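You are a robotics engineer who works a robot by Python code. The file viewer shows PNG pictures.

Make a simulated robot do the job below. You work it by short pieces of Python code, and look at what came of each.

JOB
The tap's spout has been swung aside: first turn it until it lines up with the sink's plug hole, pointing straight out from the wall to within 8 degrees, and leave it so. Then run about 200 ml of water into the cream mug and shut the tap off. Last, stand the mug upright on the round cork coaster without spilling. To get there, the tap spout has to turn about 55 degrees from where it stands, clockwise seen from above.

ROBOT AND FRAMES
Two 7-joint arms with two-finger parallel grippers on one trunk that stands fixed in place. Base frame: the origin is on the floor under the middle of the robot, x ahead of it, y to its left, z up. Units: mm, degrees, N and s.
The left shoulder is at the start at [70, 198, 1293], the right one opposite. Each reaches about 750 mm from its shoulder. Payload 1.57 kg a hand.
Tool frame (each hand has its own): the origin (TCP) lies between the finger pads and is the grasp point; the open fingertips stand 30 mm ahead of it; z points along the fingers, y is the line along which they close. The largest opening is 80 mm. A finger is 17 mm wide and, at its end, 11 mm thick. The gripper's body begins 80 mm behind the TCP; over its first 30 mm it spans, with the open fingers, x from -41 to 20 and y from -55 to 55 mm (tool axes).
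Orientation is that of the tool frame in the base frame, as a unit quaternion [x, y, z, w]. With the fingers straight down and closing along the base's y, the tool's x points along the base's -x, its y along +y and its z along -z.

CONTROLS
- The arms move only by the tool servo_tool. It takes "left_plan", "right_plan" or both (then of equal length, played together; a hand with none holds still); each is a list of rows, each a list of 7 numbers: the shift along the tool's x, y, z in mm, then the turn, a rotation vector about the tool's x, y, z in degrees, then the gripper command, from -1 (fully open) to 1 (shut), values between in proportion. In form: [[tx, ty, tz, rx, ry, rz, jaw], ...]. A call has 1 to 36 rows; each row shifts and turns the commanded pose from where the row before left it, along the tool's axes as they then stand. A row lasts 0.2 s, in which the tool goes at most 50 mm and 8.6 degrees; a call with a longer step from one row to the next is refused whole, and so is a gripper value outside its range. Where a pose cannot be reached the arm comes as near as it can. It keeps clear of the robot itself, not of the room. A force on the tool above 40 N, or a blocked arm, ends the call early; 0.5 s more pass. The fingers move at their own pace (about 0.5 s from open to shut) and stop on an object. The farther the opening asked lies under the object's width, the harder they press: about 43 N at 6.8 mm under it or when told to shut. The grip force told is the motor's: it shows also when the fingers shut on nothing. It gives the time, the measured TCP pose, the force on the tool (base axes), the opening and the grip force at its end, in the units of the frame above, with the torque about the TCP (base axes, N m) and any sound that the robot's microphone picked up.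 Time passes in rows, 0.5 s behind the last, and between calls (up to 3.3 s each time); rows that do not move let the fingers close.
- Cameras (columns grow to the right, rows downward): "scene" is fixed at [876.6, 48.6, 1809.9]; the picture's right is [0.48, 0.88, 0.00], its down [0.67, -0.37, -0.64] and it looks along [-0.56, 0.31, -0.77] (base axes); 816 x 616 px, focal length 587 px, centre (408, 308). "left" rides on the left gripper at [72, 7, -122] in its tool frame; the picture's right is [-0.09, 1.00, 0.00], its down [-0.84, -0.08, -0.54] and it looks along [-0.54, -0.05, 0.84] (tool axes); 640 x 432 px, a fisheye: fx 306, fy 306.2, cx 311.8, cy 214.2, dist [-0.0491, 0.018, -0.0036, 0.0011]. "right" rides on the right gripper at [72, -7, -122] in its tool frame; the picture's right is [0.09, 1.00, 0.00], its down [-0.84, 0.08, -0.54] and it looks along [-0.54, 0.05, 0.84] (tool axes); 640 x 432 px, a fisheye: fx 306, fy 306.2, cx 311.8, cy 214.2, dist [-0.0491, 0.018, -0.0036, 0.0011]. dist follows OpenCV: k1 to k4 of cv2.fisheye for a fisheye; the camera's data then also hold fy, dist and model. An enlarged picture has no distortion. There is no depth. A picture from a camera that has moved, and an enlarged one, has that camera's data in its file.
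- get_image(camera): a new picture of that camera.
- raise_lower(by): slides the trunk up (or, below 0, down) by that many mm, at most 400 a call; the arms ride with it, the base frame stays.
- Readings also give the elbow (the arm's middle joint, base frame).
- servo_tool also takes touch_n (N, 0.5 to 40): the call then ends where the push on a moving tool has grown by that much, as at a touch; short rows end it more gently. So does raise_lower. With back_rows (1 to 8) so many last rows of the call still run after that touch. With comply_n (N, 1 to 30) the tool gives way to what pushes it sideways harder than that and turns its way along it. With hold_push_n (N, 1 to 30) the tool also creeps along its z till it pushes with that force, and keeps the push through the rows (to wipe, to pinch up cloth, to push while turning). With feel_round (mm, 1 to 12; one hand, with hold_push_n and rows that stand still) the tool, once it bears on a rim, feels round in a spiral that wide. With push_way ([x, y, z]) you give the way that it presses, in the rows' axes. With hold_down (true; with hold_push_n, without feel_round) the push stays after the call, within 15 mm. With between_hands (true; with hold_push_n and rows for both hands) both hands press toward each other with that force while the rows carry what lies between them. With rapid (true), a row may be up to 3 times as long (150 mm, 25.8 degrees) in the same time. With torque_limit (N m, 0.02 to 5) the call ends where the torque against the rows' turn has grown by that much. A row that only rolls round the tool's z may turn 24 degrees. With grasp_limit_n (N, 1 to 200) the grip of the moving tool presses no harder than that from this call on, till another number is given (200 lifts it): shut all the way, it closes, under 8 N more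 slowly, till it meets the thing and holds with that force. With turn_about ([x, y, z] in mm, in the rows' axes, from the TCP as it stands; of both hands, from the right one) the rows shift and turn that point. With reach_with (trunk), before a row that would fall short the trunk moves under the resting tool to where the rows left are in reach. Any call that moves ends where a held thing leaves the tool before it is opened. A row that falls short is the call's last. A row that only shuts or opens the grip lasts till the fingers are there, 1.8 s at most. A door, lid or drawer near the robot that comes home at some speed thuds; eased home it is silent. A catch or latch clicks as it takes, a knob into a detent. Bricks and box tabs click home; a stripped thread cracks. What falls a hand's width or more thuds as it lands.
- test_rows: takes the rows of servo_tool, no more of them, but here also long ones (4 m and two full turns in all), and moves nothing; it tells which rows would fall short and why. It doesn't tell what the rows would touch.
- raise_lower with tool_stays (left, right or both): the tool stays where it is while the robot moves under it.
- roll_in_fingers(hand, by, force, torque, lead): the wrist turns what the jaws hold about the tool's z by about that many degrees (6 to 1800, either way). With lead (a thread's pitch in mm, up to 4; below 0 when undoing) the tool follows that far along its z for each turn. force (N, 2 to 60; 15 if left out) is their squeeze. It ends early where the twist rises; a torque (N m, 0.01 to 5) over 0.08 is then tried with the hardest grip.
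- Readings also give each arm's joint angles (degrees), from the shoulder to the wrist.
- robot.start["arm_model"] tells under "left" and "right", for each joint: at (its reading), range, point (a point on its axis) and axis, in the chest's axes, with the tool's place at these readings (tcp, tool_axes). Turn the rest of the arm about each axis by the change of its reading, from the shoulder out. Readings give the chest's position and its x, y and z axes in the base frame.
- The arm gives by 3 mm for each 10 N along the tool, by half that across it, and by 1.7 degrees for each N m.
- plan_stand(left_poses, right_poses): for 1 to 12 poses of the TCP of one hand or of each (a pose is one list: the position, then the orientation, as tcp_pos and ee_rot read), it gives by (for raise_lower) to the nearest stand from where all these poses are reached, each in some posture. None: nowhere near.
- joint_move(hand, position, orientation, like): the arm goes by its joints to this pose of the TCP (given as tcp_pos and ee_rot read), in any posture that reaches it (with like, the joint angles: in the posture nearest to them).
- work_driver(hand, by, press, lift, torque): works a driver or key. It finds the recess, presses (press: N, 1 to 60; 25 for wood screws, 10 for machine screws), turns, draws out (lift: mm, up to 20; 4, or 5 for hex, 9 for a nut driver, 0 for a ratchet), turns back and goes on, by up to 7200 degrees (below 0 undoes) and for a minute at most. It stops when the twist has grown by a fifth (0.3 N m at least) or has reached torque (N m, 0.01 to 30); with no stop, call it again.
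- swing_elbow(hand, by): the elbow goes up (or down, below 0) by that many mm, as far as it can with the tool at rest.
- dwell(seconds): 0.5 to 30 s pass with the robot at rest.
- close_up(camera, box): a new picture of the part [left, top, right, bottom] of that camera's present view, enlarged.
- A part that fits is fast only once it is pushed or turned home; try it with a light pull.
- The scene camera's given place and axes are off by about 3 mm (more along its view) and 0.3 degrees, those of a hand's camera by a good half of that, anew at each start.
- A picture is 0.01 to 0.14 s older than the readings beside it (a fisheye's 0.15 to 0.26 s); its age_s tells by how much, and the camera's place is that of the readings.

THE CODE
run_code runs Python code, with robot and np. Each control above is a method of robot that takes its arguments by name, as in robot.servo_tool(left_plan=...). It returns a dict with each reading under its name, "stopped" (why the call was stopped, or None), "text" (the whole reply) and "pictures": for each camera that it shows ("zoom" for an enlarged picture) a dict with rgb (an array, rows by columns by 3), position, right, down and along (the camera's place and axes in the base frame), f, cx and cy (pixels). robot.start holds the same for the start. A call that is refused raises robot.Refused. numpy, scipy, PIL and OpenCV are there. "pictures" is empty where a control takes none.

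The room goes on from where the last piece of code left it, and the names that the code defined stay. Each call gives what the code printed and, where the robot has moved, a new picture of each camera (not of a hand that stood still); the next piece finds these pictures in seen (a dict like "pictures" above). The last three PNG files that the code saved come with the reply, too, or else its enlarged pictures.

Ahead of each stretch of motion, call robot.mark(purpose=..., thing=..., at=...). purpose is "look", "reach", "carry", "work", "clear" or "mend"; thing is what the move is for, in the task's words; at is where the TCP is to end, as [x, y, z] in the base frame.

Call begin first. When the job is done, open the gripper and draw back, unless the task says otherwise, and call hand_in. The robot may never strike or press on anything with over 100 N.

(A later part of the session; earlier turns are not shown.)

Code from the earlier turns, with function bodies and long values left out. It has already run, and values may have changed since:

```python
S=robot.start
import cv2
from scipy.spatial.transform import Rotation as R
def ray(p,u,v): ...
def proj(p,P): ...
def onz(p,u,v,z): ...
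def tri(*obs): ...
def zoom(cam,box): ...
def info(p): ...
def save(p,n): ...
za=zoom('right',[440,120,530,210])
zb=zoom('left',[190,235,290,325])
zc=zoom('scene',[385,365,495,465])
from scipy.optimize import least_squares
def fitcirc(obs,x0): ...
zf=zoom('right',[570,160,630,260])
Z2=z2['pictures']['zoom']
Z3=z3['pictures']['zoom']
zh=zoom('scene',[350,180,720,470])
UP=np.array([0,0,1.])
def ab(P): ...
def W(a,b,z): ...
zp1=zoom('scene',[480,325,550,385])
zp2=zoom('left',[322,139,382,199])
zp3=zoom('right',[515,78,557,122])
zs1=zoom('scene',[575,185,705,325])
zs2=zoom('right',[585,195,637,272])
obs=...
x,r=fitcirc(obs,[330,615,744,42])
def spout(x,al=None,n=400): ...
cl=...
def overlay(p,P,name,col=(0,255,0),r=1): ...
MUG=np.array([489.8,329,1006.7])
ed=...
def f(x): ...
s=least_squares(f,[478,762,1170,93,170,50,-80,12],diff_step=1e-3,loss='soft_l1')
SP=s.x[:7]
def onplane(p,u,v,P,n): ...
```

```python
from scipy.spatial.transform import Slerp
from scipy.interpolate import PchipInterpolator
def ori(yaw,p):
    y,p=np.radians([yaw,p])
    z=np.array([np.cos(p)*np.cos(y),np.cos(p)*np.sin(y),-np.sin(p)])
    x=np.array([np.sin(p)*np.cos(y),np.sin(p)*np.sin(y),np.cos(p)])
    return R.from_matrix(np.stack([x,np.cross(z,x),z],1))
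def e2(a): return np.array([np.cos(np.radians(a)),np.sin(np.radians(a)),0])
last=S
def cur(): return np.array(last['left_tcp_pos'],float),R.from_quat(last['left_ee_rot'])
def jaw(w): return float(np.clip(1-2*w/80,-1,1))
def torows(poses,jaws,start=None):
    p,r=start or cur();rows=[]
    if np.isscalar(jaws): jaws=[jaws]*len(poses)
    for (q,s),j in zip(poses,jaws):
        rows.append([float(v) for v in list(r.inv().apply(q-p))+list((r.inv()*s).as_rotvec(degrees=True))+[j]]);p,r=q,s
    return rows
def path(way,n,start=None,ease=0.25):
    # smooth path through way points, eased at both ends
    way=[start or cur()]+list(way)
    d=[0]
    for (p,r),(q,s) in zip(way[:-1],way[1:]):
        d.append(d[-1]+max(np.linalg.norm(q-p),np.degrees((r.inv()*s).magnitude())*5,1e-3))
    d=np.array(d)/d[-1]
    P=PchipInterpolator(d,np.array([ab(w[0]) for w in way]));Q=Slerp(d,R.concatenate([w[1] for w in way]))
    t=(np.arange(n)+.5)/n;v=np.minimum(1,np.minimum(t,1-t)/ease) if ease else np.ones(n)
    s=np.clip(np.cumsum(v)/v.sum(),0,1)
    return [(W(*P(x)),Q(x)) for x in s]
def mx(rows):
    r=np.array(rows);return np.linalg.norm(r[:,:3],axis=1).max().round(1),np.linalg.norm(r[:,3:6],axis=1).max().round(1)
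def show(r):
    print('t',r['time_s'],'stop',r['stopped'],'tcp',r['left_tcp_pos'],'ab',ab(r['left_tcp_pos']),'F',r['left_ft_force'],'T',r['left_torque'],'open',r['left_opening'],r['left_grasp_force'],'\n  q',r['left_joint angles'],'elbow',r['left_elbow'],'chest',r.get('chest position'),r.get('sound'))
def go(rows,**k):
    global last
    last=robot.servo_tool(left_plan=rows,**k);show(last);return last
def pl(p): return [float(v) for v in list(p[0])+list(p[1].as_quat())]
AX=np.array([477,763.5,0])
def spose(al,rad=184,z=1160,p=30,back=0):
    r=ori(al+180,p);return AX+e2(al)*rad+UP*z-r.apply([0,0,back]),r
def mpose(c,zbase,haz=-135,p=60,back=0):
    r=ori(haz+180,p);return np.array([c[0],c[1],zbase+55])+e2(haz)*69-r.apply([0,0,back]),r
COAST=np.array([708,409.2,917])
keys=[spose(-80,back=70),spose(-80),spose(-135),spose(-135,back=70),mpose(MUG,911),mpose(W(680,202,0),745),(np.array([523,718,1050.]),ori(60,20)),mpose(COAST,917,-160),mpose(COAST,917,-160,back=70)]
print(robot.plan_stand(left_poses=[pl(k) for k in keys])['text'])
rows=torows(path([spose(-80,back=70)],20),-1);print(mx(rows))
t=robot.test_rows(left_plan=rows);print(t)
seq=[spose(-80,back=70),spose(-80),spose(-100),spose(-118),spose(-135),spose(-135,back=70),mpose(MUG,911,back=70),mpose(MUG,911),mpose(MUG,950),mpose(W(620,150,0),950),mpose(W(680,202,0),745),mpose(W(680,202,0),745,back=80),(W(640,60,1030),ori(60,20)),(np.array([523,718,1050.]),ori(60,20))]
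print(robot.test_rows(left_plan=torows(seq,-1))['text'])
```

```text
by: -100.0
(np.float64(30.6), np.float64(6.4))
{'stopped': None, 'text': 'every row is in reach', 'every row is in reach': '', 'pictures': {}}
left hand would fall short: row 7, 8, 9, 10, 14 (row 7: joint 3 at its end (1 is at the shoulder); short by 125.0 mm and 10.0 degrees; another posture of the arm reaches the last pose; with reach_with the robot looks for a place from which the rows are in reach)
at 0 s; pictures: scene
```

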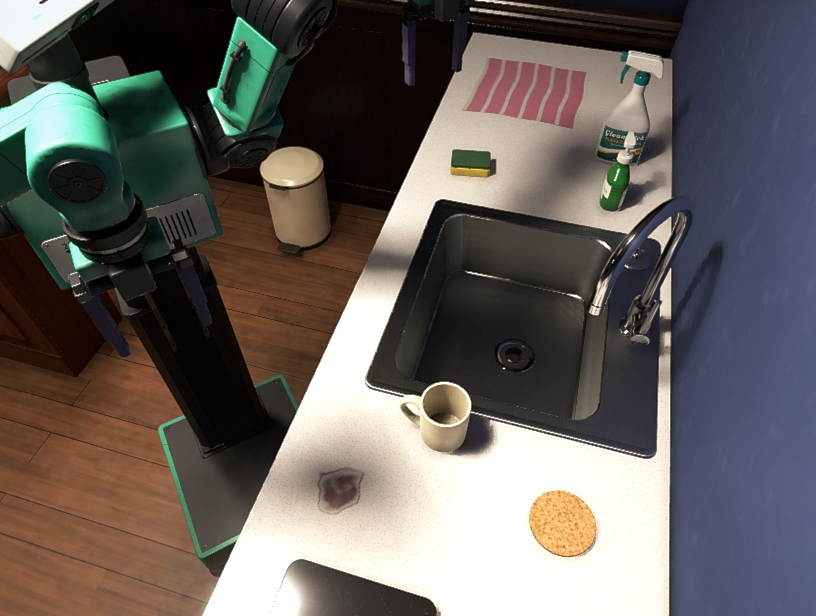

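```python
M=S['arm_model']['left'];CH=np.array(S['chest position']);CA=np.array(S['chest axes']).T
JP=np.array(M['point']);JA=np.array(M['axis']);JA/=np.linalg.norm(JA,axis=1)[:,None];Q0=np.array(M['at']);RG=np.array(M['range'])
def rot(a,t):
    K=np.array([[0,-a[2],a[1]],[a[2],0,-a[0]],[-a[1],a[0],0]]);return np.eye(3)+np.sin(t)*K+(1-np.cos(t))*K@K
def fk(q,dz=0):
    Rm=np.eye(3);t=np.zeros(3);pts=[]
    for i in range(7):
        pts.append(Rm@JP[i]+t)
        r=rot(JA[i],np.radians(q[i]-Q0[i]));t=t+Rm@(JP[i]-r@JP[i]);Rm=Rm@r
    pts.append(Rm@np.array(M['tcp'])+t)
    pts=np.array(pts)@CA.T+CH+UP*dz
    return pts,CA@Rm@np.array(M['tool_axes']).T
def swivel(pts):
    s,e,w=pts[1],pts[3],pts[5];n=(w-s)/np.linalg.norm(w-s)
    dn=-UP+n*n[2];dn/=np.linalg.norm(dn);lf=np.cross(n,dn)
    return np.degrees(np.arctan2((e-s)@lf,(e-s)@dn))
def ik(pose,sw,q0,dz=0):
    def f(q):
        pts,Rm=fk(q,dz)
        return np.r_[pts[-1]-pose[0],3*(R.from_matrix(Rm)*pose[1].inv()).as_rotvec(degrees=True),(swivel(pts)-sw+180)%360-180]
    s=least_squares(f,np.clip(q0,RG[:,0]+1,RG[:,1]-1),bounds=(RG[:,0],RG[:,1]),max_nfev=60);return s.x,np.linalg.norm(s.fun)
print('now',swivel(fk(Q0)[0]),fk(Q0)[0][[1,3,5,7]])
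rng=np.random.default_rng(0)
names=['pre','sp0','sp1','post','mug','sink','lever','coast','coastback']
for nm,k in zip(names,keys):
    print(nm,'wrist dist',np.linalg.norm(k[0]-k[1].apply([0,0,210])-fk(Q0)[0][1]).round())
for nm,k in zip(names,keys):
    if nm in('post','coastback','sp0'):continue
    print(nm)
    for sw in (30,70,110,180):
        sols=[]
        for i in range(7):
            q,e=ik(k,sw,rng.uniform(RG[:,0],RG[:,1])*.7,dz=-60)
            if e<1 and not any(np.abs(q-x).max()<3 for x in sols): sols.append(q)
        print('  ',sw,[q.round().astype(int).tolist() for q in sols])
```

```text
now -141.13583933137315 [[  70.24  198.59 1293.35]
 [ 182.82  261.22 1509.18]
 [  76.32  535.27 1533.24]
 [  76.36  535.42 1323.23]]
pre wrist dist 502.0
sp0 wrist dist 514.0
sp1 wrist dist 341.0
post wrist dist 284.0
mug wrist dist 330.0
sink wrist dist 457.0
lever wrist dist 526.0
coast wrist dist 517.0
coastback wrist dist 469.0
pre
   30 [[71, 31, -38, 50, -15, -110, -99]]
   70 [[88, 45, -82, 60, 26, -113, -82]]
   110 [[115, 44, -129, 66, 60, -104, -68], [110, 43, -104, 45, -141, 104, 87]]
   180 []
sp1
   30 [[-12, 42, 71, 107, -142, 78, -1], [165, 138, -126, 120, 27, -78, -158], [-15, 42, 54, 120, 27, -78, -158]]
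   70 [[117, 126, -92, 104, -123, 57, 23], [-63, 54, 88, 104, -123, 57, 23]]
   110 [[59, 130, -67, 102, -107, 31, 42]]
   180 [[169, 20, 116, 102, -79, -19, 69]]
mug
   30 []
   70 [[31, 60, -33, 116, -143, 98, 79], [32, 63, -54, 130, 31, -98, -79]]
   110 [[118, 62, -146, 133, 50, -74, -56], [-66, 119, 51, 112, -117, 73, 102], [113, 62, -128, 112, -118, 74, 101]]
   180 []
sink
   30 [[-19, 16, 37, 95, 18, -60, -167], [-16, 16, 58, 85, -151, 60, -13]]
   70 [[-38, 39, 39, 82, -133, 46, 12]]
   110 [[-60, 66, 27, 80, -119, 28, 37]]
   180 [[-65, 118, -27, 80, -64, -16, 48]]
lever
   30 [[33, 47, -7, 47, -17, -38, -114]]
   70 [[40, 65, -49, 52, 1, -39, -89]]
   110 [[89, 71, -129, 56, 15, -36, -63], [78, 71, -86, 46, -154, 36, 75]]
   180 []
coast
   30 [[50, 27, 0, 51, -164, 74, 3], [50, 30, -29, 62, 28, -74, -152]]
   70 [[65, 46, -68, 67, 53, -63, -137], [64, 43, -48, 44, -128, 63, 16]]
   110 [[92, 44, -116, 42, -80, 46, 20]]
   180 []
at 0 s; pictures: none, as the robot has not moved
```

```python
def spose(al,off=-20,rad=186,z=1168,p=30,back=0):
    r=ori(al+180+off,p);return AX+e2(al)*rad+UP*z-r.apply([0,0,back]),r
for off in(-10,-25,-40):
  for p in (25,45):
    seq=[spose(-80,off,p=p,back=65),spose(-80,off,p=p),spose(-100,off,p=p),spose(-118,off,p=p),spose(-135,off,p=p),spose(-135,off,p=p,back=60),mpose(MUG,911,back=70),mpose(MUG,911),mpose(MUG,950),mpose(W(620,150,0),950),mpose(W(680,202,0),745),mpose(W(680,202,0),745,back=80),(W(700,80,1030),ori(55,25)),(np.array([523,718,1050.]),ori(55,20))]
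    print(off,p,robot.test_rows(left_plan=torows(seq,-1))['text'])
# continuous families
def sweep(k,q,sws,dz):
    out=[]
    for sw in sws:
        q2,e=ik(k,sw,q,dz)
        if e<1:q=q2
        out.append((sw,q2.round().astype(int).tolist(),round(e)))
    return out
KK={'pre':spose(-80,-25,back=65),'sp0':spose(-80,-25),'sp1':spose(-135,-25),'mug':mpose(MUG,911),'sink':mpose(W(680,202,0),745),'lever':(np.array([523,718,1050.]),ori(55,25)),'coast':mpose(COAST,917,-160)}
for fam,q0 in(('A',[30,40,0,80,-130,70,30]),('B',[30,40,0,80,20,-70,-120])):
    print(fam)
    for nm,k in KK.items():
        print(' ',nm,*sweep(k,np.array(q0,float),(20,45,70,95),-80))
```

```text
-10 25 left hand would fall short: row 4, 5, 6, 7, 8, 9, 10, 13, 14 (row 4: joint 5 at its end (1 is at the shoulder); short by 18.0 mm and 6.0 degrees; another posture of the arm reaches the last pose; with reach_with the robot looks for a place from which the rows are in reach)
-10 45 left hand would fall short: row 7, 8, 9, 10, 11, 12, 13, 14 (row 7: the arm would meet the robot's body; short by 264.0 mm and 12.0 degrees; another posture of the arm reaches the last pose; with reach_with the robot looks for a place from which the rows are in reach)
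-25 25 left hand would fall short: row 4, 5, 6, 7, 8, 9, 10, 13, 14 (row 4: joint 5 at its end (1 is at the shoulder); short by 54.0 mm and 17.0 degrees; another posture of the arm reaches the last pose; with reach_with the robot looks for a place from which the rows are in reach)
-25 45 left hand would fall short: row 7, 8, 9, 10, 11, 12, 13, 14 (row 7: the arm would meet the robot's body; short by 245.0 mm and 17.0 degrees; another posture of the arm reaches the last pose; with reach_with the robot looks for a place from which the rows are in reach)
-40 25 left hand would fall short: row 3, 4, 5, 6, 7, 8, 9, 10, 13, 14 (row 3: joint 5 at its end (1 is at the shoulder); short by 29.0 mm and 10.0 degrees; another posture of the arm reaches the last pose; with reach_with the robot looks for a place from which the rows are in reach)
-40 45 left hand would fall short: row 7, 8, 9, 10, 13, 14 (row 7: the arm would meet the robot's body; short by 228.0 mm and 23.0 degrees; another posture of the arm reaches the last pose; with reach_with the robot looks for a place from which the rows are in reach)
A
  pre (20, [60, 65, -20, 90, -164, 106, 54], 46) (45, [66, 66, -30, 89, -164, 106, 58], 23) (70, [72, 67, -40, 88, -164, 106, 61], 1) (95, [123, 69, -105, 84, -141, 98, 75], 0)
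  sp0 (20, [55, 65, -17, 80, -164, 93, 52], 46) (45, [62, 66, -28, 79, -164, 94, 56], 24) (70, [68, 67, -39, 78, -164, 94, 60], 2) (95, [114, 70, -101, 73, -144, 87, 73], 0)
  sp1 (20, [-6, 48, 77, 89, -120, 85, -31], 0) (45, [-37, 53, 83, 88, -100, 68, -25], 0) (70, [-66, 54, 91, 88, -83, 53, -24], 5) (95, [-66, 54, 90, 89, -83, 52, -24], 29)
  mug (20, [12, 33, 1, 122, -164, 111, 52], 19) (45, [15, 40, -6, 121, -160, 110, 60], 0) (70, [34, 61, -33, 117, -140, 100, 79], 0) (95, [88, 69, -94, 114, -124, 85, 93], 0)
  sink (20, [-11, 11, 64, 90, -156, 66, -19], 0) (45, [-26, 24, 51, 88, -144, 59, -2], 0) (70, [-40, 40, 42, 86, -133, 49, 13], 0) (95, [-56, 56, 36, 84, -123, 37, 28], 0)
  lever (20, [32, 48, 31, 51, -164, 40, 2], 19) (45, [33, 56, 14, 50, -164, 41, 20], 5) (70, [39, 66, -12, 48, -156, 39, 36], 0) (95, [66, 74, -61, 45, -141, 34, 49], 0)
  coast (20, [50, 27, 3, 54, -164, 77, 1], 9) (45, [55, 34, -16, 50, -151, 74, 8], 0) (70, [67, 44, -49, 46, -127, 66, 16], 0) (95, [84, 47, -91, 43, -99, 55, 20], 0)
B
  pre (20, [49, 34, -9, 87, -23, -104, -129], 0) (45, [53, 53, -29, 92, 1, -109, -113], 0) (70, [75, 68, -63, 97, 24, -106, -96], 0) (95, [130, 70, -129, 101, 43, -98, -81], 0)
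  sp0 (20, [48, 37, -7, 77, -20, -93, -127], 0) (45, [50, 54, -28, 82, 2, -96, -112], 0) (70, [70, 69, -63, 86, 22, -94, -97], 0) (95, [121, 71, -127, 90, 40, -87, -84], 0)
  sp1 (20, [-28, 50, 72, 116, 59, -75, -172], 28) (45, [-47, 51, 81, 115, 68, -64, -172], 14) (70, [-66, 51, 89, 114, 76, -53, -172], 8) (95, [-66, 51, 89, 115, 76, -52, -172], 30)
  mug (20, [10, 20, -18, 124, -5, -113, -119], 0) (45, [15, 43, -30, 128, 17, -110, -97], 0) (70, [34, 63, -52, 132, 34, -100, -79], 0) (95, [94, 71, -115, 134, 48, -85, -65], 0)
  sink (20, [-14, 13, 42, 98, 15, -66, -172], 2) (45, [-29, 25, 33, 100, 23, -59, -156], 0) (70, [-43, 40, 26, 101, 28, -49, -137], 0) (95, [-60, 57, 23, 101, 28, -37, -115], 0)
  lever (20, [35, 46, 3, 53, -4, -42, -137], 0) (45, [33, 58, -17, 55, 6, -42, -122], 0) (70, [40, 69, -45, 58, 15, -39, -105], 0) (95, [76, 76, -100, 59, 22, -34, -88], 0)
  coast (20, [50, 26, -20, 62, 21, -78, -156], 0) (45, [55, 38, -42, 66, 38, -74, -146], 0) (70, [67, 47, -68, 68, 54, -66, -137], 0) (95, [86, 50, -100, 70, 69, -55, -130], 0)
at 0 s; pictures: scene
```

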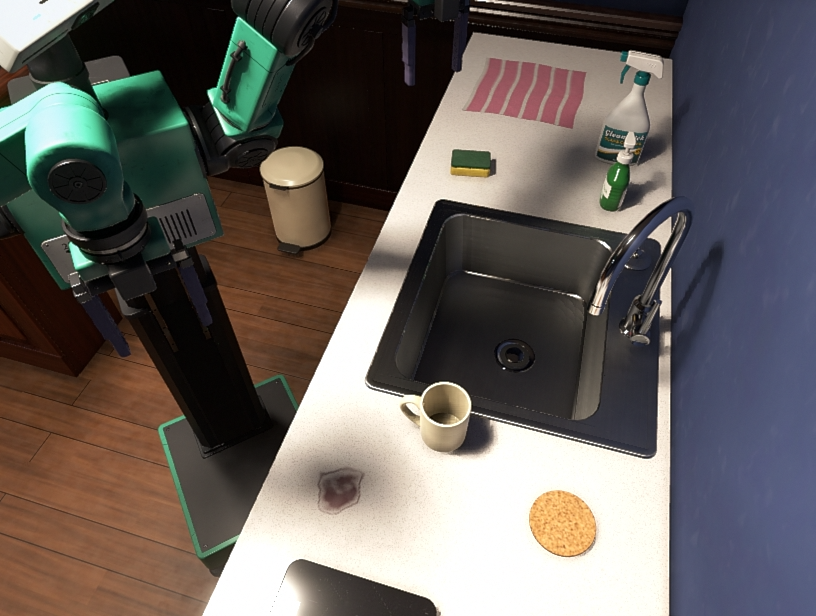

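```python
KK={'pre':spose(-80,-20,back=60),'sp0':spose(-80,-20),'spm':spose(-108,-10),'sp1':spose(-135,0),'post':spose(-135,0,back=55),'premug':mpose(MUG,911,back=65),'mug':mpose(MUG,911),'over':mpose(W(660,150,0),940,-127),'sink':mpose(W(680,202,0),745,-122),'lever':(np.array([523,718,1050.]),ori(55,20)),'coast':mpose(COAST,917,-155)}
for nm,k in KK.items(): print(nm,robot.plan_stand(left_poses=[pl(k)])['text'])
for dz in (0,-50):
  for fam,q0 in(('A',[30,40,0,80,-130,70,30]),('B',[30,40,0,80,20,-70,-120])):
    print(fam,dz)
    for nm,k in KK.items():
        print(' ',nm,*sweep(k,np.array(q0,float),(20,45,70),dz))
for fam,q0,sw in(('A',[60,60,-30,80,-150,90,50],85),('B',[30,40,0,80,20,-70,-120],55)):
    q,e=ik(KK['pre'],sw,np.array(q0,float));print(fam,q,e)
    for s in np.linspace(0,1,9):
        pts,_=fk(Q0+(q-Q0)*s);print('  ',pts[3].round(),pts[5].round(),pts[7].round())
```

```text
pre by: 0.0
sp0 by: 0.0
spm by: 0.0
sp1 by: 0.0
post by: 0.0
premug by: 0.0
mug by: 0.0
over by: 0.0
sink by: -100.0
lever by: -100.0
coast by: -100.0
A 0
  pre (20, [53, 64, -26, 87, -164, 102, 67], 52) (45, [59, 65, -36, 86, -164, 102, 70], 30) (70, [65, 66, -45, 85, -164, 103, 74], 7)
  sp0 (20, [49, 65, -23, 77, -164, 90, 64], 53) (45, [56, 65, -34, 76, -164, 91, 69], 31) (70, [63, 66, -45, 75, -164, 91, 73], 9)
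  spm (20, [-4, 44, 47, 110, -164, 82, 29], 26) (45, [-10, 53, 43, 109, -164, 82, 41], 8) (70, [-28, 67, 47, 108, -157, 79, 57], 0)
  sp1 (20, [-5, 29, 70, 109, -148, 74, -10], 0) (45, [-29, 40, 71, 107, -137, 64, 8], 0) (70, [-58, 49, 78, 105, -128, 51, 24], 0)
  post (20, [-9, 27, 76, 120, -145, 83, -8], 0) (45, [-35, 36, 79, 118, -133, 71, 9], 0) (70, [-64, 42, 88, 117, -124, 56, 25], 0)
  premug (20, [7, 34, -3, 126, -164, 110, 58], 21) (45, [10, 40, -10, 125, -163, 109, 65], 0) (70, [31, 60, -37, 121, -143, 101, 85], 0)
  mug (20, [4, 35, -3, 115, -164, 96, 57], 24) (45, [7, 41, -11, 114, -164, 96, 64], 3) (70, [25, 58, -36, 111, -149, 90, 81], 0)
  over (20, [-11, 14, 57, 117, -164, 91, 6], 0) (45, [-28, 30, 51, 114, -149, 84, 25], 0) (70, [-47, 48, 52, 111, -136, 73, 42], 0)
  sink (20, [-9, 12, 55, 75, -164, 50, 0], 5) (45, [-18, 24, 40, 74, -158, 48, 18], 0) (70, [-26, 40, 25, 72, -149, 43, 36], 0)
  lever (20, [33, 38, 43, 36, -164, 15, -16], 13) (45, [30, 48, 20, 38, -164, 19, 12], 13) (70, [34, 58, -7, 38, -164, 23, 38], 10)
  coast (20, [46, 25, 0, 46, -164, 64, 7], 16) (45, [52, 28, -12, 40, -159, 62, 13], 0) (70, [60, 36, -44, 35, -135, 57, 20], 0)
B 0
  pre (20, [39, 30, -8, 82, -28, -99, -118], 0) (45, [42, 48, -27, 87, -5, -105, -103], 0) (70, [59, 64, -58, 92, 17, -104, -86], 0)
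  sp0 (20, [39, 33, -6, 72, -26, -88, -116], 0) (45, [41, 49, -27, 77, -4, -93, -102], 0) (70, [56, 64, -58, 81, 16, -93, -88], 0)
  spm (20, [8, 32, 22, 110, -12, -83, -139], 0) (45, [-8, 50, 20, 113, 1, -83, -120], 0) (70, [-33, 68, 31, 115, 13, -79, -101], 0)
  sp1 (20, [-8, 30, 51, 119, 19, -74, -167], 0) (45, [-32, 40, 54, 121, 26, -64, -148], 0) (70, [-62, 48, 64, 121, 29, -51, -128], 0)
  post (20, [-12, 27, 56, 132, 22, -83, -166], 0) (45, [-38, 35, 62, 133, 30, -71, -148], 0) (70, [-66, 40, 72, 134, 33, -57, -130], 1)
  premug (20, [3, 20, -23, 127, -9, -111, -114], 0) (45, [11, 43, -35, 131, 12, -109, -92], 0) (70, [33, 63, -59, 135, 30, -101, -73], 0)
  mug (20, [1, 19, -19, 116, -9, -97, -115], 0) (45, [7, 41, -33, 120, 8, -97, -95], 0) (70, [27, 60, -59, 123, 23, -90, -77], 0)
  over (20, [-13, 15, 34, 122, 7, -91, -152], 0) (45, [-31, 31, 31, 124, 20, -84, -133], 0) (70, [-51, 48, 36, 126, 30, -73, -115], 0)
  sink (20, [-10, 13, 32, 79, 1, -51, -150], 0) (45, [-20, 26, 18, 81, 8, -48, -131], 0) (70, [-28, 42, 4, 82, 13, -43, -110], 0)
  lever (20, [33, 42, 0, 35, -31, -22, -108], 0) (45, [32, 51, -24, 37, -20, -24, -92], 0) (70, [38, 60, -53, 39, -12, -26, -75], 0)
  coast (20, [48, 22, -26, 50, 18, -66, -148], 0) (45, [52, 32, -47, 54, 34, -62, -138], 0) (70, [61, 40, -72, 58, 49, -56, -129], 0)
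A -50
  pre (20, [63, 64, -29, 86, -164, 105, 62], 50) (45, [69, 65, -39, 85, -164, 106, 65], 28) (70, [74, 65, -48, 84, -164, 106, 68], 5)
  sp0 (20, [58, 65, -26, 77, -164, 94, 60], 51) (45, [65, 66, -37, 75, -164, 94, 64], 29) (70, [71, 66, -47, 74, -164, 95, 67], 6)
  spm (20, [3, 49, 45, 109, -164, 89, 28], 23) (45, [-2, 56, 42, 109, -164, 89, 37], 4) (70, [-28, 72, 54, 106, -151, 84, 53], 0)
  sp1 (20, [-2, 37, 70, 109, -148, 82, -7], 0) (45, [-29, 47, 75, 106, -134, 71, 9], 0) (70, [-63, 53, 88, 105, -123, 57, 23], 0)
  post (20, [-5, 37, 77, 119, -144, 91, -5], 0) (45, [-35, 44, 85, 116, -130, 78, 11], 0) (70, [-66, 46, 97, 115, -119, 63, 23], 2)
  premug (20, [9, 33, 2, 131, -164, 115, 54], 21) (45, [18, 44, -9, 127, -154, 115, 66], 6) (70, [38, 61, -35, 123, -137, 107, 84], 0)
  mug (20, [8, 34, 0, 120, -164, 106, 54], 20) (45, [11, 40, -7, 119, -163, 105, 61], 0) (70, [30, 60, -34, 115, -144, 96, 80], 0)
  over (20, [-8, 19, 59, 120, -163, 101, 6], 0) (45, [-26, 35, 56, 117, -146, 93, 26], 0) (70, [-50, 51, 61, 114, -131, 80, 42], 0)
  sink (20, [-12, 12, 56, 87, -164, 61, 3], 5) (45, [-22, 25, 44, 86, -157, 58, 20], 0) (70, [-33, 42, 32, 84, -147, 51, 38], 0)
  lever (20, [29, 42, 38, 49, -164, 27, -5], 18) (45, [27, 53, 17, 49, -164, 30, 20], 12) (70, [32, 63, -8, 48, -164, 32, 43], 4)
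  coast (20, [49, 27, -1, 51, -164, 73, 8], 14) (45, [54, 31, -15, 47, -156, 71, 15], 0) (70, [64, 40, -47, 43, -133, 64, 22], 0)
B -50
  pre (20, [47, 32, -10, 81, -27, -103, -123], 0) (45, [51, 50, -31, 87, -2, -108, -107], 0) (70, [71, 65, -64, 92, 21, -107, -91], 0)
  sp0 (20, [46, 35, -8, 72, -24, -92, -120], 0) (45, [49, 51, -30, 77, -1, -97, -106], 0) (70, [67, 65, -63, 82, 20, -96, -92], 0)
  spm (20, [15, 37, 20, 111, -9, -91, -142], 0) (45, [-2, 56, 21, 114, 7, -90, -123], 0) (70, [-36, 73, 40, 117, 21, -84, -104], 0)
  sp1 (20, [-5, 37, 52, 120, 22, -82, -165], 0) (45, [-33, 46, 60, 122, 32, -71, -148], 0) (70, [-66, 52, 75, 123, 38, -57, -131], 0)
  post (20, [-9, 36, 58, 131, 26, -91, -163], 0) (45, [-38, 43, 70, 133, 37, -78, -147], 0) (70, [-66, 44, 83, 134, 43, -64, -133], 4)
  premug (20, [6, 17, -20, 132, -12, -115, -121], 14) (45, [18, 47, -33, 137, 21, -115, -90], 6) (70, [39, 64, -55, 139, 38, -107, -74], 0)
  mug (20, [6, 20, -18, 121, -7, -107, -118], 0) (45, [11, 42, -31, 126, 13, -105, -97], 0) (70, [31, 62, -55, 129, 30, -96, -78], 0)
  over (20, [-10, 20, 36, 126, 10, -101, -151], 0) (45, [-29, 36, 37, 129, 26, -93, -133], 0) (70, [-54, 50, 47, 131, 37, -80, -116], 0)
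  sink (20, [-12, 12, 35, 91, 3, -61, -152], 0) (45, [-25, 27, 23, 93, 11, -58, -133], 0) (70, [-36, 43, 13, 95, 17, -51, -113], 0)
  lever (20, [31, 43, 5, 48, -17, -32, -126], 0) (45, [28, 54, -16, 50, -9, -33, -108], 0) (70, [34, 66, -43, 52, -1, -33, -90], 0)
  coast (20, [49, 24, -23, 58, 18, -74, -149], 0) (45, [54, 35, -44, 62, 35, -71, -139], 0) (70, [65, 44, -70, 65, 50, -64, -130], 0)
A [  79.29   67.84  -64.94   83.6  -157.38  100.72   79.31] 2.3403768156063168e-12
   [ 183.  261. 1509.] [  76.  535. 1533.] [  76.  535. 1323.]
   [ 204.  287. 1487.] [  31.  518. 1538.] [ -62.  457. 1361.]
   [ 221.  311. 1460.] [   6.  474. 1568.] [-113.  334. 1466.]
   [ 232.  333. 1431.] [  22.  411. 1612.] [ -37.  211. 1581.]
   [ 238.  353. 1399.] [  91.  343. 1646.] [ 142.  140. 1636.]
   [ 237.  372. 1367.] [ 205.  292. 1641.] [ 352.  151. 1590.]
   [ 229.  389. 1335.] [ 333.  273. 1576.] [ 506.  243. 1460.]
   [ 212.  406. 1307.] [ 433.  293. 1455.] [ 552.  385. 1308.]
   [ 188.  420. 1283.] [ 469.  350. 1303.] [ 500.  529. 1198.]
B [  46.12   55.33  -37.42   89.49    4.02 -105.21  -96.27] 6.048312208857736e-13
   [ 183.  261. 1509.] [  76.  535. 1533.] [  76.  535. 1323.]
   [ 220.  282. 1477.] [  71.  526. 1549.] [ -51.  581. 1388.]
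   [ 248.  301. 1438.] [  86.  504. 1577.] [-110.  573. 1546.]
   [ 266.  319. 1394.] [ 129.  474. 1603.] [ -35.  527. 1723.]
   [ 273.  336. 1348.] [ 198.  441. 1612.] [ 162.  474. 1816.]
   [ 269.  352. 1303.] [ 284.  408. 1591.] [ 396.  444. 1765.]
   [ 254.  367. 1262.] [ 371.  379. 1530.] [ 560.  452. 1586.]
   [ 230.  381. 1227.] [ 439.  359. 1431.] [ 590.  490. 1365.]
   [ 198.  394. 1201.] [ 469.  350. 1303.] [ 500.  529. 1198.]
at 0 s; pictures: scene
```

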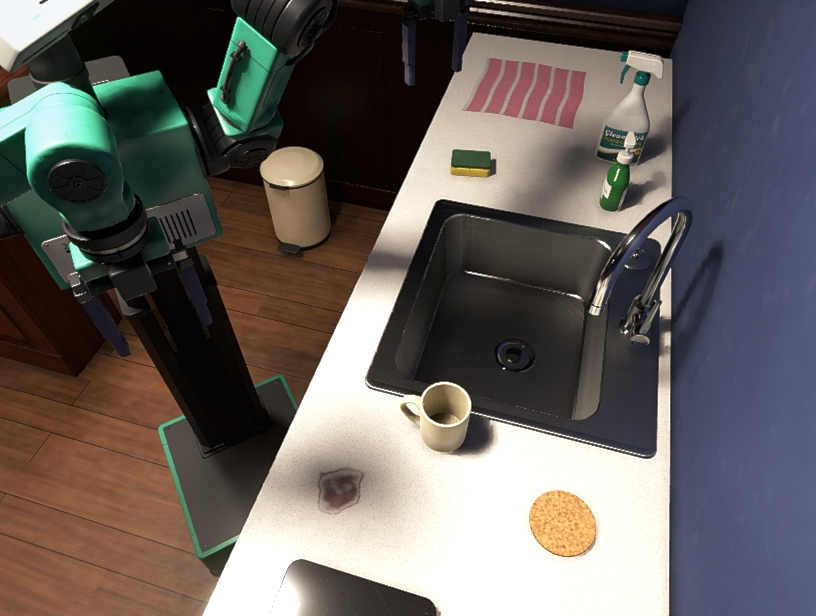

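```python
for P,y,p in(((480,470,1290),68,20),((480,480,1280),60,18),((470,485,1270),55,18),((490,490,1270),62,20)):
    k=(np.array(P,float),ori(y,p));print(P,y,p,*sweep(k,np.array([30,40,0,80,20,-70,-120.]),(30,45,60),0), np.linalg.norm(spout(SP)-(k[0]+k[1].apply([0,0,30])),axis=1).min())
```

```text
(480, 470, 1290) 68 20 (30, [38, 37, -13, 106, -25, -106, -127], 0) (45, [40, 50, -23, 109, -12, -110, -116], 0) (60, [47, 62, -37, 112, 2, -111, -104], 0) 117.12749742743844
(480, 480, 1280) 60 18 (30, [28, 39, -6, 113, -21, -97, -130], 0) (45, [27, 52, -13, 115, -10, -100, -118], 0) (60, [30, 66, -21, 117, 1, -101, -106], 0) 104.73977611302274
(470, 485, 1270) 55 18 (30, [20, 39, 1, 119, -17, -93, -132], 0) (45, [16, 53, -3, 121, -8, -95, -120], 0) (60, [12, 67, -5, 123, 2, -94, -108], 0) 98.03397503424208
(490, 490, 1270) 62 20 (30, [31, 39, -8, 108, -21, -97, -128], 0) (45, [31, 52, -15, 110, -9, -100, -117], 0) (60, [35, 65, -26, 113, 2, -101, -105], 0) 89.68986994962836
at 0 s; pictures: none, as the robot has not moved
```

```python
robot.mark(purpose='reach',thing="the tap's spout",at=[float(v) for v in spose(-80)[0]])
try:
    last=robot.joint_move(hand='left',position=[480,480,1270],orientation=[float(v) for v in ori(62,20).as_quat()],like=[29,52,-15,113,-9,-100,-117])
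    show(last);print(last['text'])
except robot.Refused as e: print('refused',e)
```

```text
refused it found no way there; nothing moved
at 0 s; pictures: scene
```

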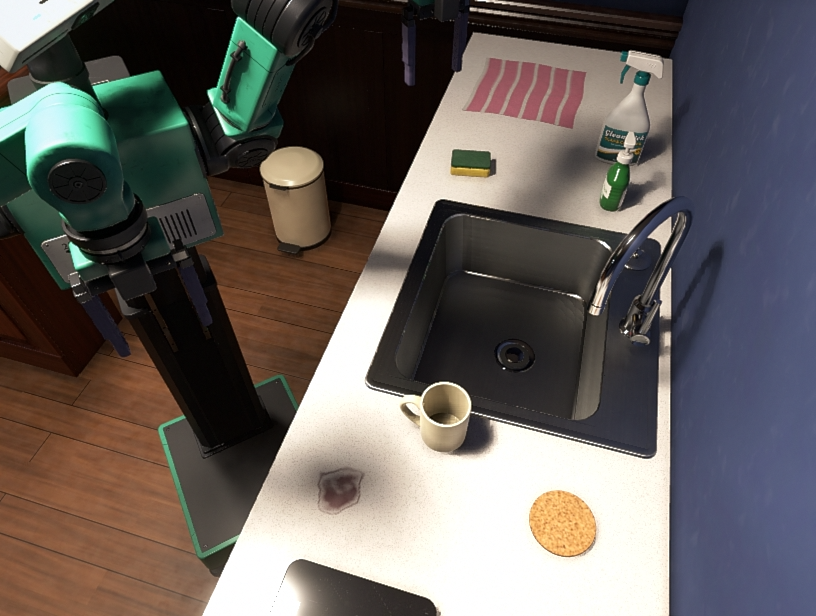

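```python
import time
def optpath(qa,qb,N=12,wp=0.5,wr=1.0):
    def f(x):
        Q=np.vstack([qa,x.reshape(-1,7),qb]);F=[fk(q) for q in Q]
        P=np.array([p[0][-1] for p in F]);Rr=R.from_matrix([p[1] for p in F])
        return np.r_[np.diff(Q,axis=0).ravel(),wp*np.diff(P,axis=0).ravel(),wr*(Rr[:-1].inv()*Rr[1:]).as_rotvec(degrees=True).ravel()]
    x0=np.linspace(qa,qb,N+1)[1:-1].ravel()
    s=least_squares(f,x0,bounds=(np.tile(RG[:,0]+5,N-1),np.tile(RG[:,1]-5,N-1)),max_nfev=25)
    return np.vstack([qa,s.x.reshape(-1,7),qb]),s.cost
def desc(Q):
    for q in Q:
        pts,Rm=fk(q);z=Rm[:,2]
        print(q.round(),'el',pts[3].round(),'wr',pts[5].round(),'tcp',pts[7].round(),'yaw/pitch',np.degrees([np.arctan2(z[1],z[0]),np.arcsin(-z[2].clip(-1,1))]).round(),'sw',swivel(pts).round())
t0=time.time()
qB,e=ik(KK['pre'],35,np.array([30,40,0,80,20,-70,-120.]))
QB,c=optpath(Q0,qB);print(c,time.time()-t0);desc(QB)
qA,e=ik(spose(-80,-35,back=60),80,np.array([60,60,-30,80,-150,90,50.]));print(qA,e)
QA,c=optpath(Q0,qA);print(c,time.time()-t0);desc(QA)
```

```text
15181.636492939106 2.7037270069122314
[149.   9.  60. 100.  31.  90.  55.] el [ 183.  261. 1509.] wr [  76.  535. 1533.] tcp [  76.  535. 1323.] yaw/pitch [60. 90.] sw -141.0
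[126.   6.  65.  96.  24.  89.  40.] el [ 263.  251. 1446.] wr [ 213.  535. 1503.] tcp [ 106.  537. 1322.] yaw/pitch [179.  59.] sw -114.0
[103.   1.  67.  93.  18.  86.  24.] el [ 310.  230. 1361.] wr [ 320.  517. 1424.] tcp [ 138.  543. 1322.] yaw/pitch [172.  29.] sw -94.0
[82. -4. 67. 92. 12. 79.  9.] el [ 320.  207. 1271.] wr [ 376.  491. 1322.] tcp [ 175.  551. 1323.] yaw/pitch [163.  -0.] sw -78.0
[64. -8. 65. 94.  5. 69. -7.] el [ 300.  187. 1193.] wr [ 380.  467. 1230.] tcp [ 216.  560. 1322.] yaw/pitch [150. -26.] sw -65.0
[ 47. -11.  62.  98.  -1.  54. -22.] el [ 263.  175. 1134.] wr [ 351.  451. 1169.] tcp [ 262.  570. 1318.] yaw/pitch [127. -45.] sw -53.0
[ 34. -11.  57. 104.  -7.  36. -36.] el [ 222.  173. 1094.] wr [ 314.  444. 1149.] tcp [ 310.  578. 1311.] yaw/pitch [ 92. -50.] sw -40.0
[ 23.  -9.  51. 110. -12.  15. -50.] el [ 186.  183. 1071.] wr [ 287.  439. 1163.] tcp [ 358.  583. 1299.] yaw/pitch [ 64. -40.] sw -28.0
[ 17.  -2.  43. 114. -18. -11. -63.] el [ 163.  208. 1060.] wr [ 282.  433. 1200.] tcp [ 403.  584. 1284.] yaw/pitch [ 51. -24.] sw -17.0
[ 16.   8.  34. 114. -22. -38. -76.] el [ 159.  248. 1063.] wr [ 302.  422. 1246.] tcp [ 441.  578. 1265.] yaw/pitch [48. -5.] sw -7.0
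[ 19.  20.  22. 109. -24. -64. -88.] el [ 171.  295. 1084.] wr [ 346.  404. 1288.] tcp [ 472.  566. 1243.] yaw/pitch [52. 12.] sw 5.0
[ 28.  33.   4.  98. -21. -87. -99.] el [ 192.  335. 1121.] wr [ 407.  379. 1311.] tcp [ 491.  549. 1221.] yaw/pitch [63. 25.] sw 19.0
[  40.   41.  -19.   85.  -14. -103. -109.] el [ 215.  356. 1161.] wr [ 469.  350. 1303.] tcp [ 500.  529. 1198.] yaw/pitch [80. 30.] sw 35.0
[  43.7    78.09  -27.18   98.02 -154.69   89.86   68.98] 3.541537510816234e-13
12740.041419361634 6.199016332626343
[149.   9.  60. 100.  31.  90.  55.] el [ 183.  261. 1509.] wr [  76.  535. 1533.] tcp [  76.  535. 1323.] yaw/pitch [60. 90.] sw -141.0
[126.   9.  63.  91.  21.  97.  58.] el [ 260.  262. 1445.] wr [ 214.  544. 1513.] tcp [ 104.  523. 1336.] yaw/pitch [-169.   58.] sw -113.0
[104.   9.  65.  82.  10. 104.  58.] el [ 303.  263. 1362.] wr [ 321.  546. 1435.] tcp [ 134.  510. 1346.] yaw/pitch [-169.   25.] sw -92.0
[ 83.  10.  66.  74.  -3. 109.  55.] el [ 311.  269. 1277.] wr [ 370.  550. 1326.] tcp [ 168.  500. 1356.] yaw/pitch [-166.   -8.] sw -77.0
[ 65.  13.  67.  69. -18. 110.  50.] el [ 289.  281. 1202.] wr [ 354.  563. 1231.] tcp [ 207.  492. 1363.] yaw/pitch [-154.  -39.] sw -62.0
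[ 49.  20.  67.  67. -34. 110.  45.] el [ 248.  306. 1152.] wr [ 299.  589. 1187.] tcp [ 251.  486. 1364.] yaw/pitch [-115.  -58.] sw -46.0
[ 37.  29.  66.  65. -52. 110.  41.] el [ 203.  341. 1135.] wr [ 242.  617. 1207.] tcp [ 299.  483. 1358.] yaw/pitch [-67. -46.] sw -29.0
[ 30.  40.  64.  66. -71. 110.  39.] el [ 168.  378. 1147.] wr [ 213.  630. 1276.] tcp [ 346.  482. 1344.] yaw/pitch [-48. -19.] sw -15.0
[ 27.  51.  56.  69. -89. 109.  40.] el [ 147.  408. 1177.] wr [ 225.  610. 1365.] tcp [ 390.  486. 1325.] yaw/pitch [-37.  11.] sw 1.0
[  29.   61.   41.   74. -106.  107.   44.] el [ 138.  426. 1212.] wr [ 273.  554. 1430.] tcp [ 427.  495. 1300.] yaw/pitch [-21.  38.] sw 20.0
[  33.   69.   21.   82. -122.  102.   50.] el [ 136.  435. 1239.] wr [ 336.  479. 1440.] tcp [ 455.  506. 1269.] yaw/pitch [13. 55.] sw 42.0
[  38.   74.   -2.   91. -137.   96.   59.] el [ 134.  439. 1256.] wr [ 388.  410. 1391.] tcp [ 475.  519. 1235.] yaw/pitch [51. 48.] sw 63.0
[  44.   78.  -27.   98. -155.   90.   69.] el [ 132.  440. 1264.] wr [ 410.  368. 1303.] tcp [ 487.  533. 1198.] yaw/pitch [65. 30.] sw 80.0
at 0 s; pictures: none, as the robot has not moved
```

```python
from scipy.spatial import cKDTree
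HP=np.array([[sx,sy*50,z] for sx in(-8,8) for sy in(-1,1) for z in(30,-10,-50)]+[[sx,sy*58,z] for sx in(-41,20) for sy in(-1,0,1) for z in(-80,-110,-140)]+[[sx,sy*25+7,z] for sx in(55,100) for sy in(-1,1) for z in(-110,-150)],float)
T0=cKDTree(spout(SP))
def optpath(qa,qb,N=12,wp=0.5,wr=1.0):
    def f(x):
        Q=np.vstack([qa,x.reshape(-1,7),qb]);F=[fk(q) for q in Q]
        P=np.array([p[0][-1] for p in F]);Rr=R.from_matrix([p[1] for p in F])
        cl=[max(0,75-T0.query(p[0][-1]+HP@p[1].T)[0].min()) for p in F[1:-1]]
        return np.r_[np.diff(Q,axis=0).ravel(),wp*np.diff(P,axis=0).ravel(),wr*(Rr[:-1].inv()*Rr[1:]).as_rotvec(degrees=True).ravel(),cl,0.5*np.diff(Q,2,axis=0).ravel(),0.5*np.diff(P,2,axis=0).ravel()]
    x0=np.linspace(qa,qb,N+1)[1:-1].ravel()
    s=least_squares(f,x0,bounds=(np.tile(RG[:,0]+5,N-1),np.tile(RG[:,1]-5,N-1)),max_nfev=30)
    return np.vstack([qa,s.x.reshape(-1,7),qb]),s.cost
from scipy.interpolate import CubicSpline
def qposes(Q,n,end):
    cs=CubicSpline(np.linspace(0,1,len(Q)),Q);ss=np.linspace(0,1,300);F=[fk(cs(s)) for s in ss]
    Rr=R.from_matrix([f[1] for f in F]);P=np.array([f[0][-1] for f in F])
    P=P+np.outer(1-ss,cur()[0]-P[0])
    d=np.r_[0,np.cumsum(np.maximum(np.degrees((Rr[:-1].inv()*Rr[1:]).magnitude()),np.linalg.norm(np.diff(P,axis=0),axis=1)/3))]
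    sl=Slerp(ss,Rr);out=[]
    for k in range(1,n):
        s=np.interp(d[-1]*k/n,d,ss);out.append((np.array([np.interp(s,ss,P[:,i]) for i in range(3)]),sl(s)))
    return out+[end],d[-1]
PRE=spose(-80,-35,p=20,back=75)
qB,e=ik(PRE,30,np.array([30,40,0,80,20,-70,-120.]))
QB,c=optpath(Q0,qB,wr=1.5);desc(QB)
ps,d=qposes(QB,22,PRE);print(d)
rest=[spose(-80,-35,p=20),spose(-100,-23,p=20),spose(-118,-12,p=20),spose(-135,0,p=20),spose(-135,0,p=20,back=55),mpose(MUG,911,back=65),mpose(MUG,911),mpose(MUG,940),KK['over'],KK['sink']]
print(robot.test_rows(left_plan=torows(ps+rest,-1))['text'])
```

```text
[149.   9.  60. 100.  31.  90.  55.] el [ 183.  261. 1509.] wr [  76.  535. 1533.] tcp [  76.  535. 1323.] yaw/pitch [60. 90.] sw -141.0
[126.  13.  60.  92.  23. 102.  41.] el [ 253.  280. 1445.] wr [ 177.  557. 1508.] tcp [  85.  511. 1326.] yaw/pitch [-154.   61.] sw -114.0
[103.  15.  62.  87.  14. 108.  24.] el [ 296.  289. 1358.] wr [ 261.  569. 1436.] tcp [  97.  492. 1330.] yaw/pitch [-155.   30.] sw -91.0
[ 79.  15.  64.  84.   4. 110.   4.] el [ 304.  286. 1261.] wr [ 308.  569. 1335.] tcp [ 117.  479. 1336.] yaw/pitch [-155.   -0.] sw -71.0
[ 57.  15.  64.  81.  -5. 110. -17.] el [ 274.  286. 1174.] wr [ 308.  568. 1238.] tcp [ 151.  473. 1339.] yaw/pitch [-149.  -29.] sw -52.0
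[ 36.  13.  63.  83. -13. 103. -37.] el [ 220.  279. 1108.] wr [ 278.  558. 1165.] tcp [ 193.  474. 1338.] yaw/pitch [-135.  -55.] sw -34.0
[ 18.  10.  60.  88. -19.  88. -55.] el [ 159.  267. 1068.] wr [ 239.  539. 1129.] tcp [ 243.  482. 1330.] yaw/pitch [-86. -74.] sw -16.0
[  4.   8.  56.  97. -23.  67. -69.] el [ 102.  255. 1050.] wr [ 212.  512. 1125.] tcp [ 295.  493. 1317.] yaw/pitch [-13. -66.] sw -2.0
[ -7.   6.  50. 108. -26.  41. -82.] el [  59.  247. 1047.] wr [ 208.  477. 1143.] tcp [ 347.  505. 1298.] yaw/pitch [ 11. -48.] sw 9.0
[-12.   8.  41. 117. -29.  10. -93.] el [  39.  253. 1050.] wr [ 227.  436. 1172.] tcp [ 392.  515. 1275.] yaw/pitch [ 26. -29.] sw 15.0
[ -11.   15.   30.  122.  -32.  -25. -104.] el [  50.  275. 1055.] wr [ 267.  394. 1206.] tcp [ 429.  521. 1248.] yaw/pitch [ 38. -12.] sw 18.0
[  -1.   25.   16.  118.  -32.  -59. -114.] el [  94.  311. 1070.] wr [ 323.  360. 1240.] tcp [ 456.  521. 1221.] yaw/pitch [50.  5.] sw 22.0
[  16.   36.   -2.  105.  -26.  -88. -120.] el [ 154.  345. 1107.] wr [ 396.  338. 1265.] tcp [ 480.  516. 1194.] yaw/pitch [65. 20.] sw 30.0
334.8030877080138
left hand would fall short: row 18 (row 18: the arm would meet the robot's body; short by 7.0 mm and 4.0 degrees; another posture of the arm reaches the last pose; with reach_with the robot looks for a place from which the rows are in reach)
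at 0 s; pictures: scene
```

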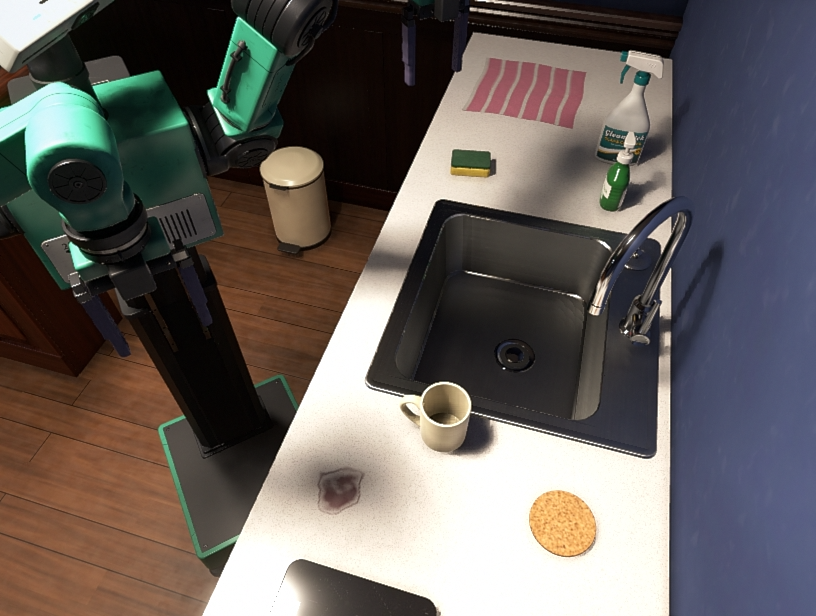

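```python
def rlen(seq):
    seq=[cur()]+seq;return sum(np.degrees((a[1].inv()*b[1]).magnitude()) for a,b in zip(seq[:-1],seq[1:])),sum(np.linalg.norm(a[0]-b[0]) for a,b in zip(seq[:-1],seq[1:]))
c=[]
for P in((260,580,1290),(300,530,1270),(220,600,1220),(200,540,1300)):
  for y in(70,100,130):
    for p in(20,-5,-30):
      for ro in(0,-40):
        via=(np.array(P,float),ori(y,p)*R.from_euler('z',ro,degrees=True));l=rlen([via,PRE]);c.append((l[0]+l[1]/6,l,P,y,p,ro,via))
c.sort(key=lambda x:x[0]);t0=time.time();res=[]
for k in c:
    t=robot.test_rows(left_plan=torows([k[-1],PRE]+rest,-1))['text'];res.append((k,t))
    print(np.round(k[1]),k[2:6],t.replace('left hand would fall short: ','')[:95])
    if time.time()-t0>150:break
print(time.time()-t0)
```

```text
59.] ((220, 600, 1220), 100, 20, -40) row 8, 9, 10, 11 (row 8: joint 3 at its end (1 is at the shoulder); short by 121.0 mm and 12.0 
[149. 422.] ((300, 530, 1270), 130, 20, 0) row 5, 6, 7, 8, 9, 10, 11, 12 (row 5: joint 5 at its end (1 is at the shoulder); short by 61.0 
[149. 423.] ((200, 540, 1300), 130, 20, 0) row 4, 5, 6, 7, 8, 9, 10, 11, 12 (row 4: joint 5 at its end (1 is at the shoulder); short by 5.
[149. 437.] ((260, 580, 1290), 130, 20, 0) row 4, 5, 6, 7, 8, 9, 10, 11, 12 (row 4: joint 5 at its end (1 is at the shoulder); short by 4.
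[149. 459.] ((220, 600, 1220), 130, 20, 0) row 4, 5, 6, 7, 8, 9, 10, 11, 12 (row 4: joint 5 at its end (1 is at the shoulder); short by 6.
[157. 422.] ((300, 530, 1270), 130, 20, -40) row 5, 6, 7, 8, 9, 10, 11, 12 (row 5: joint 5 at its end (1 is at the shoulder); short by 59.0 
[157. 423.] ((200, 540, 1300), 130, 20, -40) row 4, 5, 6, 7, 8, 9, 10, 11, 12 (row 4: joint 5 at its end (1 is at the shoulder); short by 6.
[157. 437.] ((260, 580, 1290), 130, 20, -40) row 4, 5, 6, 7, 8, 9, 10, 11, 12 (row 4: joint 5 at its end (1 is at the shoulder); short by 6.
[160. 422.] ((300, 530, 1270), 70, -5, 0) row 1, 2, 5, 6, 7, 8, 9, 10, 11, 12 (row 1: joint 2, 4 at its end (1 is at the shoulder); short
[160. 423.] ((200, 540, 1300), 70, -5, 0) row 1, 2, 3, 4, 5, 6, 7, 8, 9, 10, 11, 12 (row 1: joint 4 at its end (1 is at the shoulder); sh
[160. 422.] ((300, 530, 1270), 100, -5, 0) row 4, 5, 6, 7, 8, 9, 10, 11, 12 (row 4: joint 5 at its end (1 is at the shoulder); short by 5.
[160. 423.] ((200, 540, 1300), 100, -5, 0) row 1, 2, 3, 4, 5, 6, 7, 8, 9, 10, 11, 12 (row 1: joint 2, 4 at its end (1 is at the shoulder);
[160. 422.] ((300, 530, 1270), 70, -5, -40) row 1, 2, 4, 5, 6, 7, 8, 9, 10, 11, 12 (row 1: joint 2, 4 at its end (1 is at the shoulder); sh
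[160. 423.] ((200, 540, 1300), 70, -5, -40) row 1, 2, 3, 4, 5, 6, 7, 8, 9, 10, 11, 12 (row 1: joint 2, 4 at its end (1 is at the shoulder);
[162. 422.] ((300, 530, 1270), 100, -5, -40) row 5, 6, 7, 8, 9, 10, 11, 12 (row 5: joint 5 at its end (1 is at the shoulder); short by 59.0 
[160. 437.] ((260, 580, 1290), 70, -5, 0) row 1, 2, 4, 5, 6, 7, 8, 9, 10, 11, 12 (row 1: joint 4, 6 at its end (1 is at the shoulder); sh
[162. 423.] ((200, 540, 1300), 100, -5, -40) row 1, 2, 4, 5, 6, 7, 8, 9, 10, 11, 12 (row 1: joint 4 at its end (1 is at the shoulder); short
[160. 437.] ((260, 580, 1290), 100, -5, 0) row 4, 5, 6, 7, 8, 9, 10, 11, 12 (row 4: joint 5 at its end (1 is at the shoulder); short by 5.
[160. 437.] ((260, 580, 1290), 70, -5, -40) row 1, 2, 4, 5, 6, 7, 8, 9, 10, 11, 12 (row 1: joint 4 at its end (1 is at the shoulder); short
[157. 459.] ((220, 600, 1220), 130, 20, -40) row 4, 5, 6, 7, 8, 9, 10, 11, 12 (row 4: joint 5 at its end (1 is at the shoulder); short by 6.
[162. 437.] ((260, 580, 1290), 100, -5, -40) row 5, 6, 7, 8, 9, 10, 11, 12 (row 5: joint 5 at its end (1 is at the shoulder); short by 59.0 
[160. 459.] ((220, 600, 1220), 70, -5, 0) row 1, 2, 3, 4, 5, 8, 9, 10, 11 (row 1: the arm would meet the robot's body; short by 8.0 mm an
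[160. 459.] ((220, 600, 1220), 100, -5, 0) row 4, 5, 6, 7, 8, 9, 10, 11, 12 (row 4: joint 5 at its end (1 is at the shoulder); short by 6.
[160. 459.] ((220, 600, 1220), 70, -5, -40) row 1, 2, 8, 9, 10, 11 (row 1: the arm would meet the robot's body; short by 97.0 mm and 59.0 d
[162. 459.] ((220, 600, 1220), 100, -5, -40) row 5, 6, 7, 8, 9, 10, 11, 12 (row 5: joint 5 at its end (1 is at the shoulder); short by 59.0 
[173. 422.] ((300, 530, 1270), 130, -5, 0) row 4, 5, 6, 7, 8, 9, 10, 11, 12 (row 4: joint 5 at its end (1 is at the shoulder); short by 6.
[173. 423.] ((200, 540, 1300), 130, -5, 0) row 4, 5, 6, 7, 8, 9, 10, 11, 12 (row 4: joint 5 at its end (1 is at the shoulder); short by 6.
[173. 437.] ((260, 580, 1290), 130, -5, 0) row 4, 5, 6, 7, 8, 9, 10, 11, 12 (row 4: joint 5 at its end (1 is at the shoulder); short by 4.
[178. 422.] ((300, 530, 1270), 130, -5, -40) row 4, 5, 6, 7, 8, 9, 10, 11, 12 (row 4: joint 5 at its end (1 is at the shoulder); short by 5.
[178. 423.] ((200, 540, 1300), 130, -5, -40) row 4, 5, 6, 7, 8, 9, 10, 11, 12 (row 4: joint 5 at its end (1 is at the shoulder); short by 5.
[173. 459.] ((220, 600, 1220), 130, -5, 0) row 4, 5, 6, 7, 8, 9, 10, 11, 12 (row 4: joint 5 at its end (1 is at the shoulder); short by 6.
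[178. 437.] ((260, 580, 1290), 130, -5, -40) row 4, 5, 6, 7, 8, 9, 10, 11, 12 (row 4: joint 5 at its end (1 is at the shoulder); short by 6.
[178. 459.] ((220, 600, 1220), 130, -5, -40) row 4, 5, 6, 7, 8, 9, 10, 11, 12 (row 4: joint 5 at its end (1 is at the shoulder); short by 5.
[193. 422.] ((300, 530, 1270), 100, -30, -40) row 1, 2, 3, 4, 5, 6, 7, 8, 9, 10, 11, 12 (row 1: the arm would meet the robot's body; short by
[193. 423.] ((200, 540, 1300), 100, -30, -40) row 1, 2, 4, 5, 6, 7, 8, 9, 10, 11, 12 (row 1: joint 2, 4 at its end (1 is at the shoulder); sh
[195. 422.] ((300, 530, 1270), 70, -30, -40) row 1, 2, 3, 4, 5, 6, 7, 8, 9, 10, 11, 12 (row 1: the arm would meet the robot's body; short by
[195. 423.] ((200, 540, 1300), 70, -30, -40) row 1, 2, 3, 4, 5, 6, 7, 8, 9, 10, 11, 12 (row 1: the arm would meet the robot's body; short by
[195. 422.] ((300, 530, 1270), 100, -30, 0) row 4, 5, 6, 7, 8, 9, 10, 11, 12 (row 4: joint 5 at its end (1 is at the shoulder); short by 5.
[195. 423.] ((200, 540, 1300), 100, -30, 0) row 1, 2, 3, 4, 5, 6, 7, 8, 9, 10, 11, 12 (row 1: the arm would meet the robot's body; short by
[193. 437.] ((260, 580, 1290), 100, -30, -40) row 4, 5, 6, 7, 8, 9, 10, 11, 12 (row 4: joint 5 at its end (1 is at the shoulder); short by 5.
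[197. 422.] ((300, 530, 1270), 70, -30, 0) row 1, 2, 3, 4, 5, 6, 7, 8, 9, 10, 11, 12 (row 1: joint 2, 4 at its end (1 is at the shoulder);
[197. 423.] ((200, 540, 1300), 70, -30, 0) row 1, 2, 3, 4, 5, 6, 7, 8, 9, 10, 11, 12 (row 1: joint 2, 4 at its end (1 is at the shoulder);
[195. 437.] ((260, 580, 1290), 70, -30, -40) row 1, 2, 3, 4, 5, 6, 7, 8, 9, 10, 11, 12 (row 1: joint 4 at its end (1 is at the shoulder); sh
[195. 437.] ((260, 580, 1290), 100, -30, 0) row 5, 6, 7, 8, 9, 10, 11, 12 (row 5: joint 5 at its end (1 is at the shoulder); short by 60.0 
[197. 437.] ((260, 580, 1290), 70, -30, 0) row 1, 2, 4, 5, 6, 7, 8, 9, 10, 11, 12 (row 1: joint 2, 4 at its end (1 is at the shoulder); sh
[193. 459.] ((220, 600, 1220), 100, -30, -40) row 1, 2, 4, 5, 6, 7, 8, 9, 10, 11, 12 (row 1: joint 2, 4 at its end (1 is at the shoulder); sh
[195. 459.] ((220, 600, 1220), 70, -30, -40) row 1, 2, 3, 4, 5, 6, 7, 8, 9, 10, 11, 12 (row 1: the arm would meet the robot's body; short by
[195. 459.] ((220, 600, 1220), 100, -30, 0) row 4, 5, 6, 7, 8, 9, 10, 11, 12 (row 4: joint 5 at its end (1 is at the shoulder); short by 5.
[197. 459.] ((220, 600, 1220), 70, -30, 0) row 1, 2, 3, 4, 5, 6, 7, 8, 9, 10, 11, 12 (row 1: joint 2, 4 at its end (1 is at the shoulder);
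[206. 422.] ((300, 530, 1270), 130, -30, -40) row 4, 5, 6, 7, 8, 9, 10, 11, 12 (row 4: joint 5 at its end (1 is at the shoulder); short by 5.
[206. 423.] ((200, 540, 1300), 130, -30, -40) row 4, 5, 6, 7, 8, 9, 10, 11, 12 (row 4: joint 5 at its end (1 is at the shoulder); short by 5.
[206. 422.] ((300, 530, 1270), 130, -30, 0) row 5, 6, 7, 8, 9, 10, 11, 12 (row 5: joint 5 at its end (1 is at the shoulder); short by 59.0 
[206. 423.] ((200, 540, 1300), 130, -30, 0) row 2, 4, 5, 6, 7, 8, 9, 10, 11, 12 (row 2: the arm would meet the robot's body; short by 260.0
[206. 437.] ((260, 580, 1290), 130, -30, -40) row 4, 5, 6, 7, 8, 9, 10, 11, 12 (row 4: joint 5 at its end (1 is at the shoulder); short by 5.
[206. 437.] ((260, 580, 1290), 130, -30, 0) row 2, 8, 9, 10, 11 (row 2: the arm would meet the robot's body; short by 157.0 mm and 51.0 deg
[206. 459.] ((220, 600, 1220), 130, -30, -40) row 2, 4, 5, 6, 7, 8, 9, 10, 11, 12 (row 2: the arm would meet the robot's body; short by 197.0
[206. 459.] ((220, 600, 1220), 130, -30, 0) row 2, 8, 9, 10, 11 (row 2: the arm would meet the robot's body; short by 137.0 mm and 40.0 deg
80.10281300544739
at 0 s; pictures: scene
```

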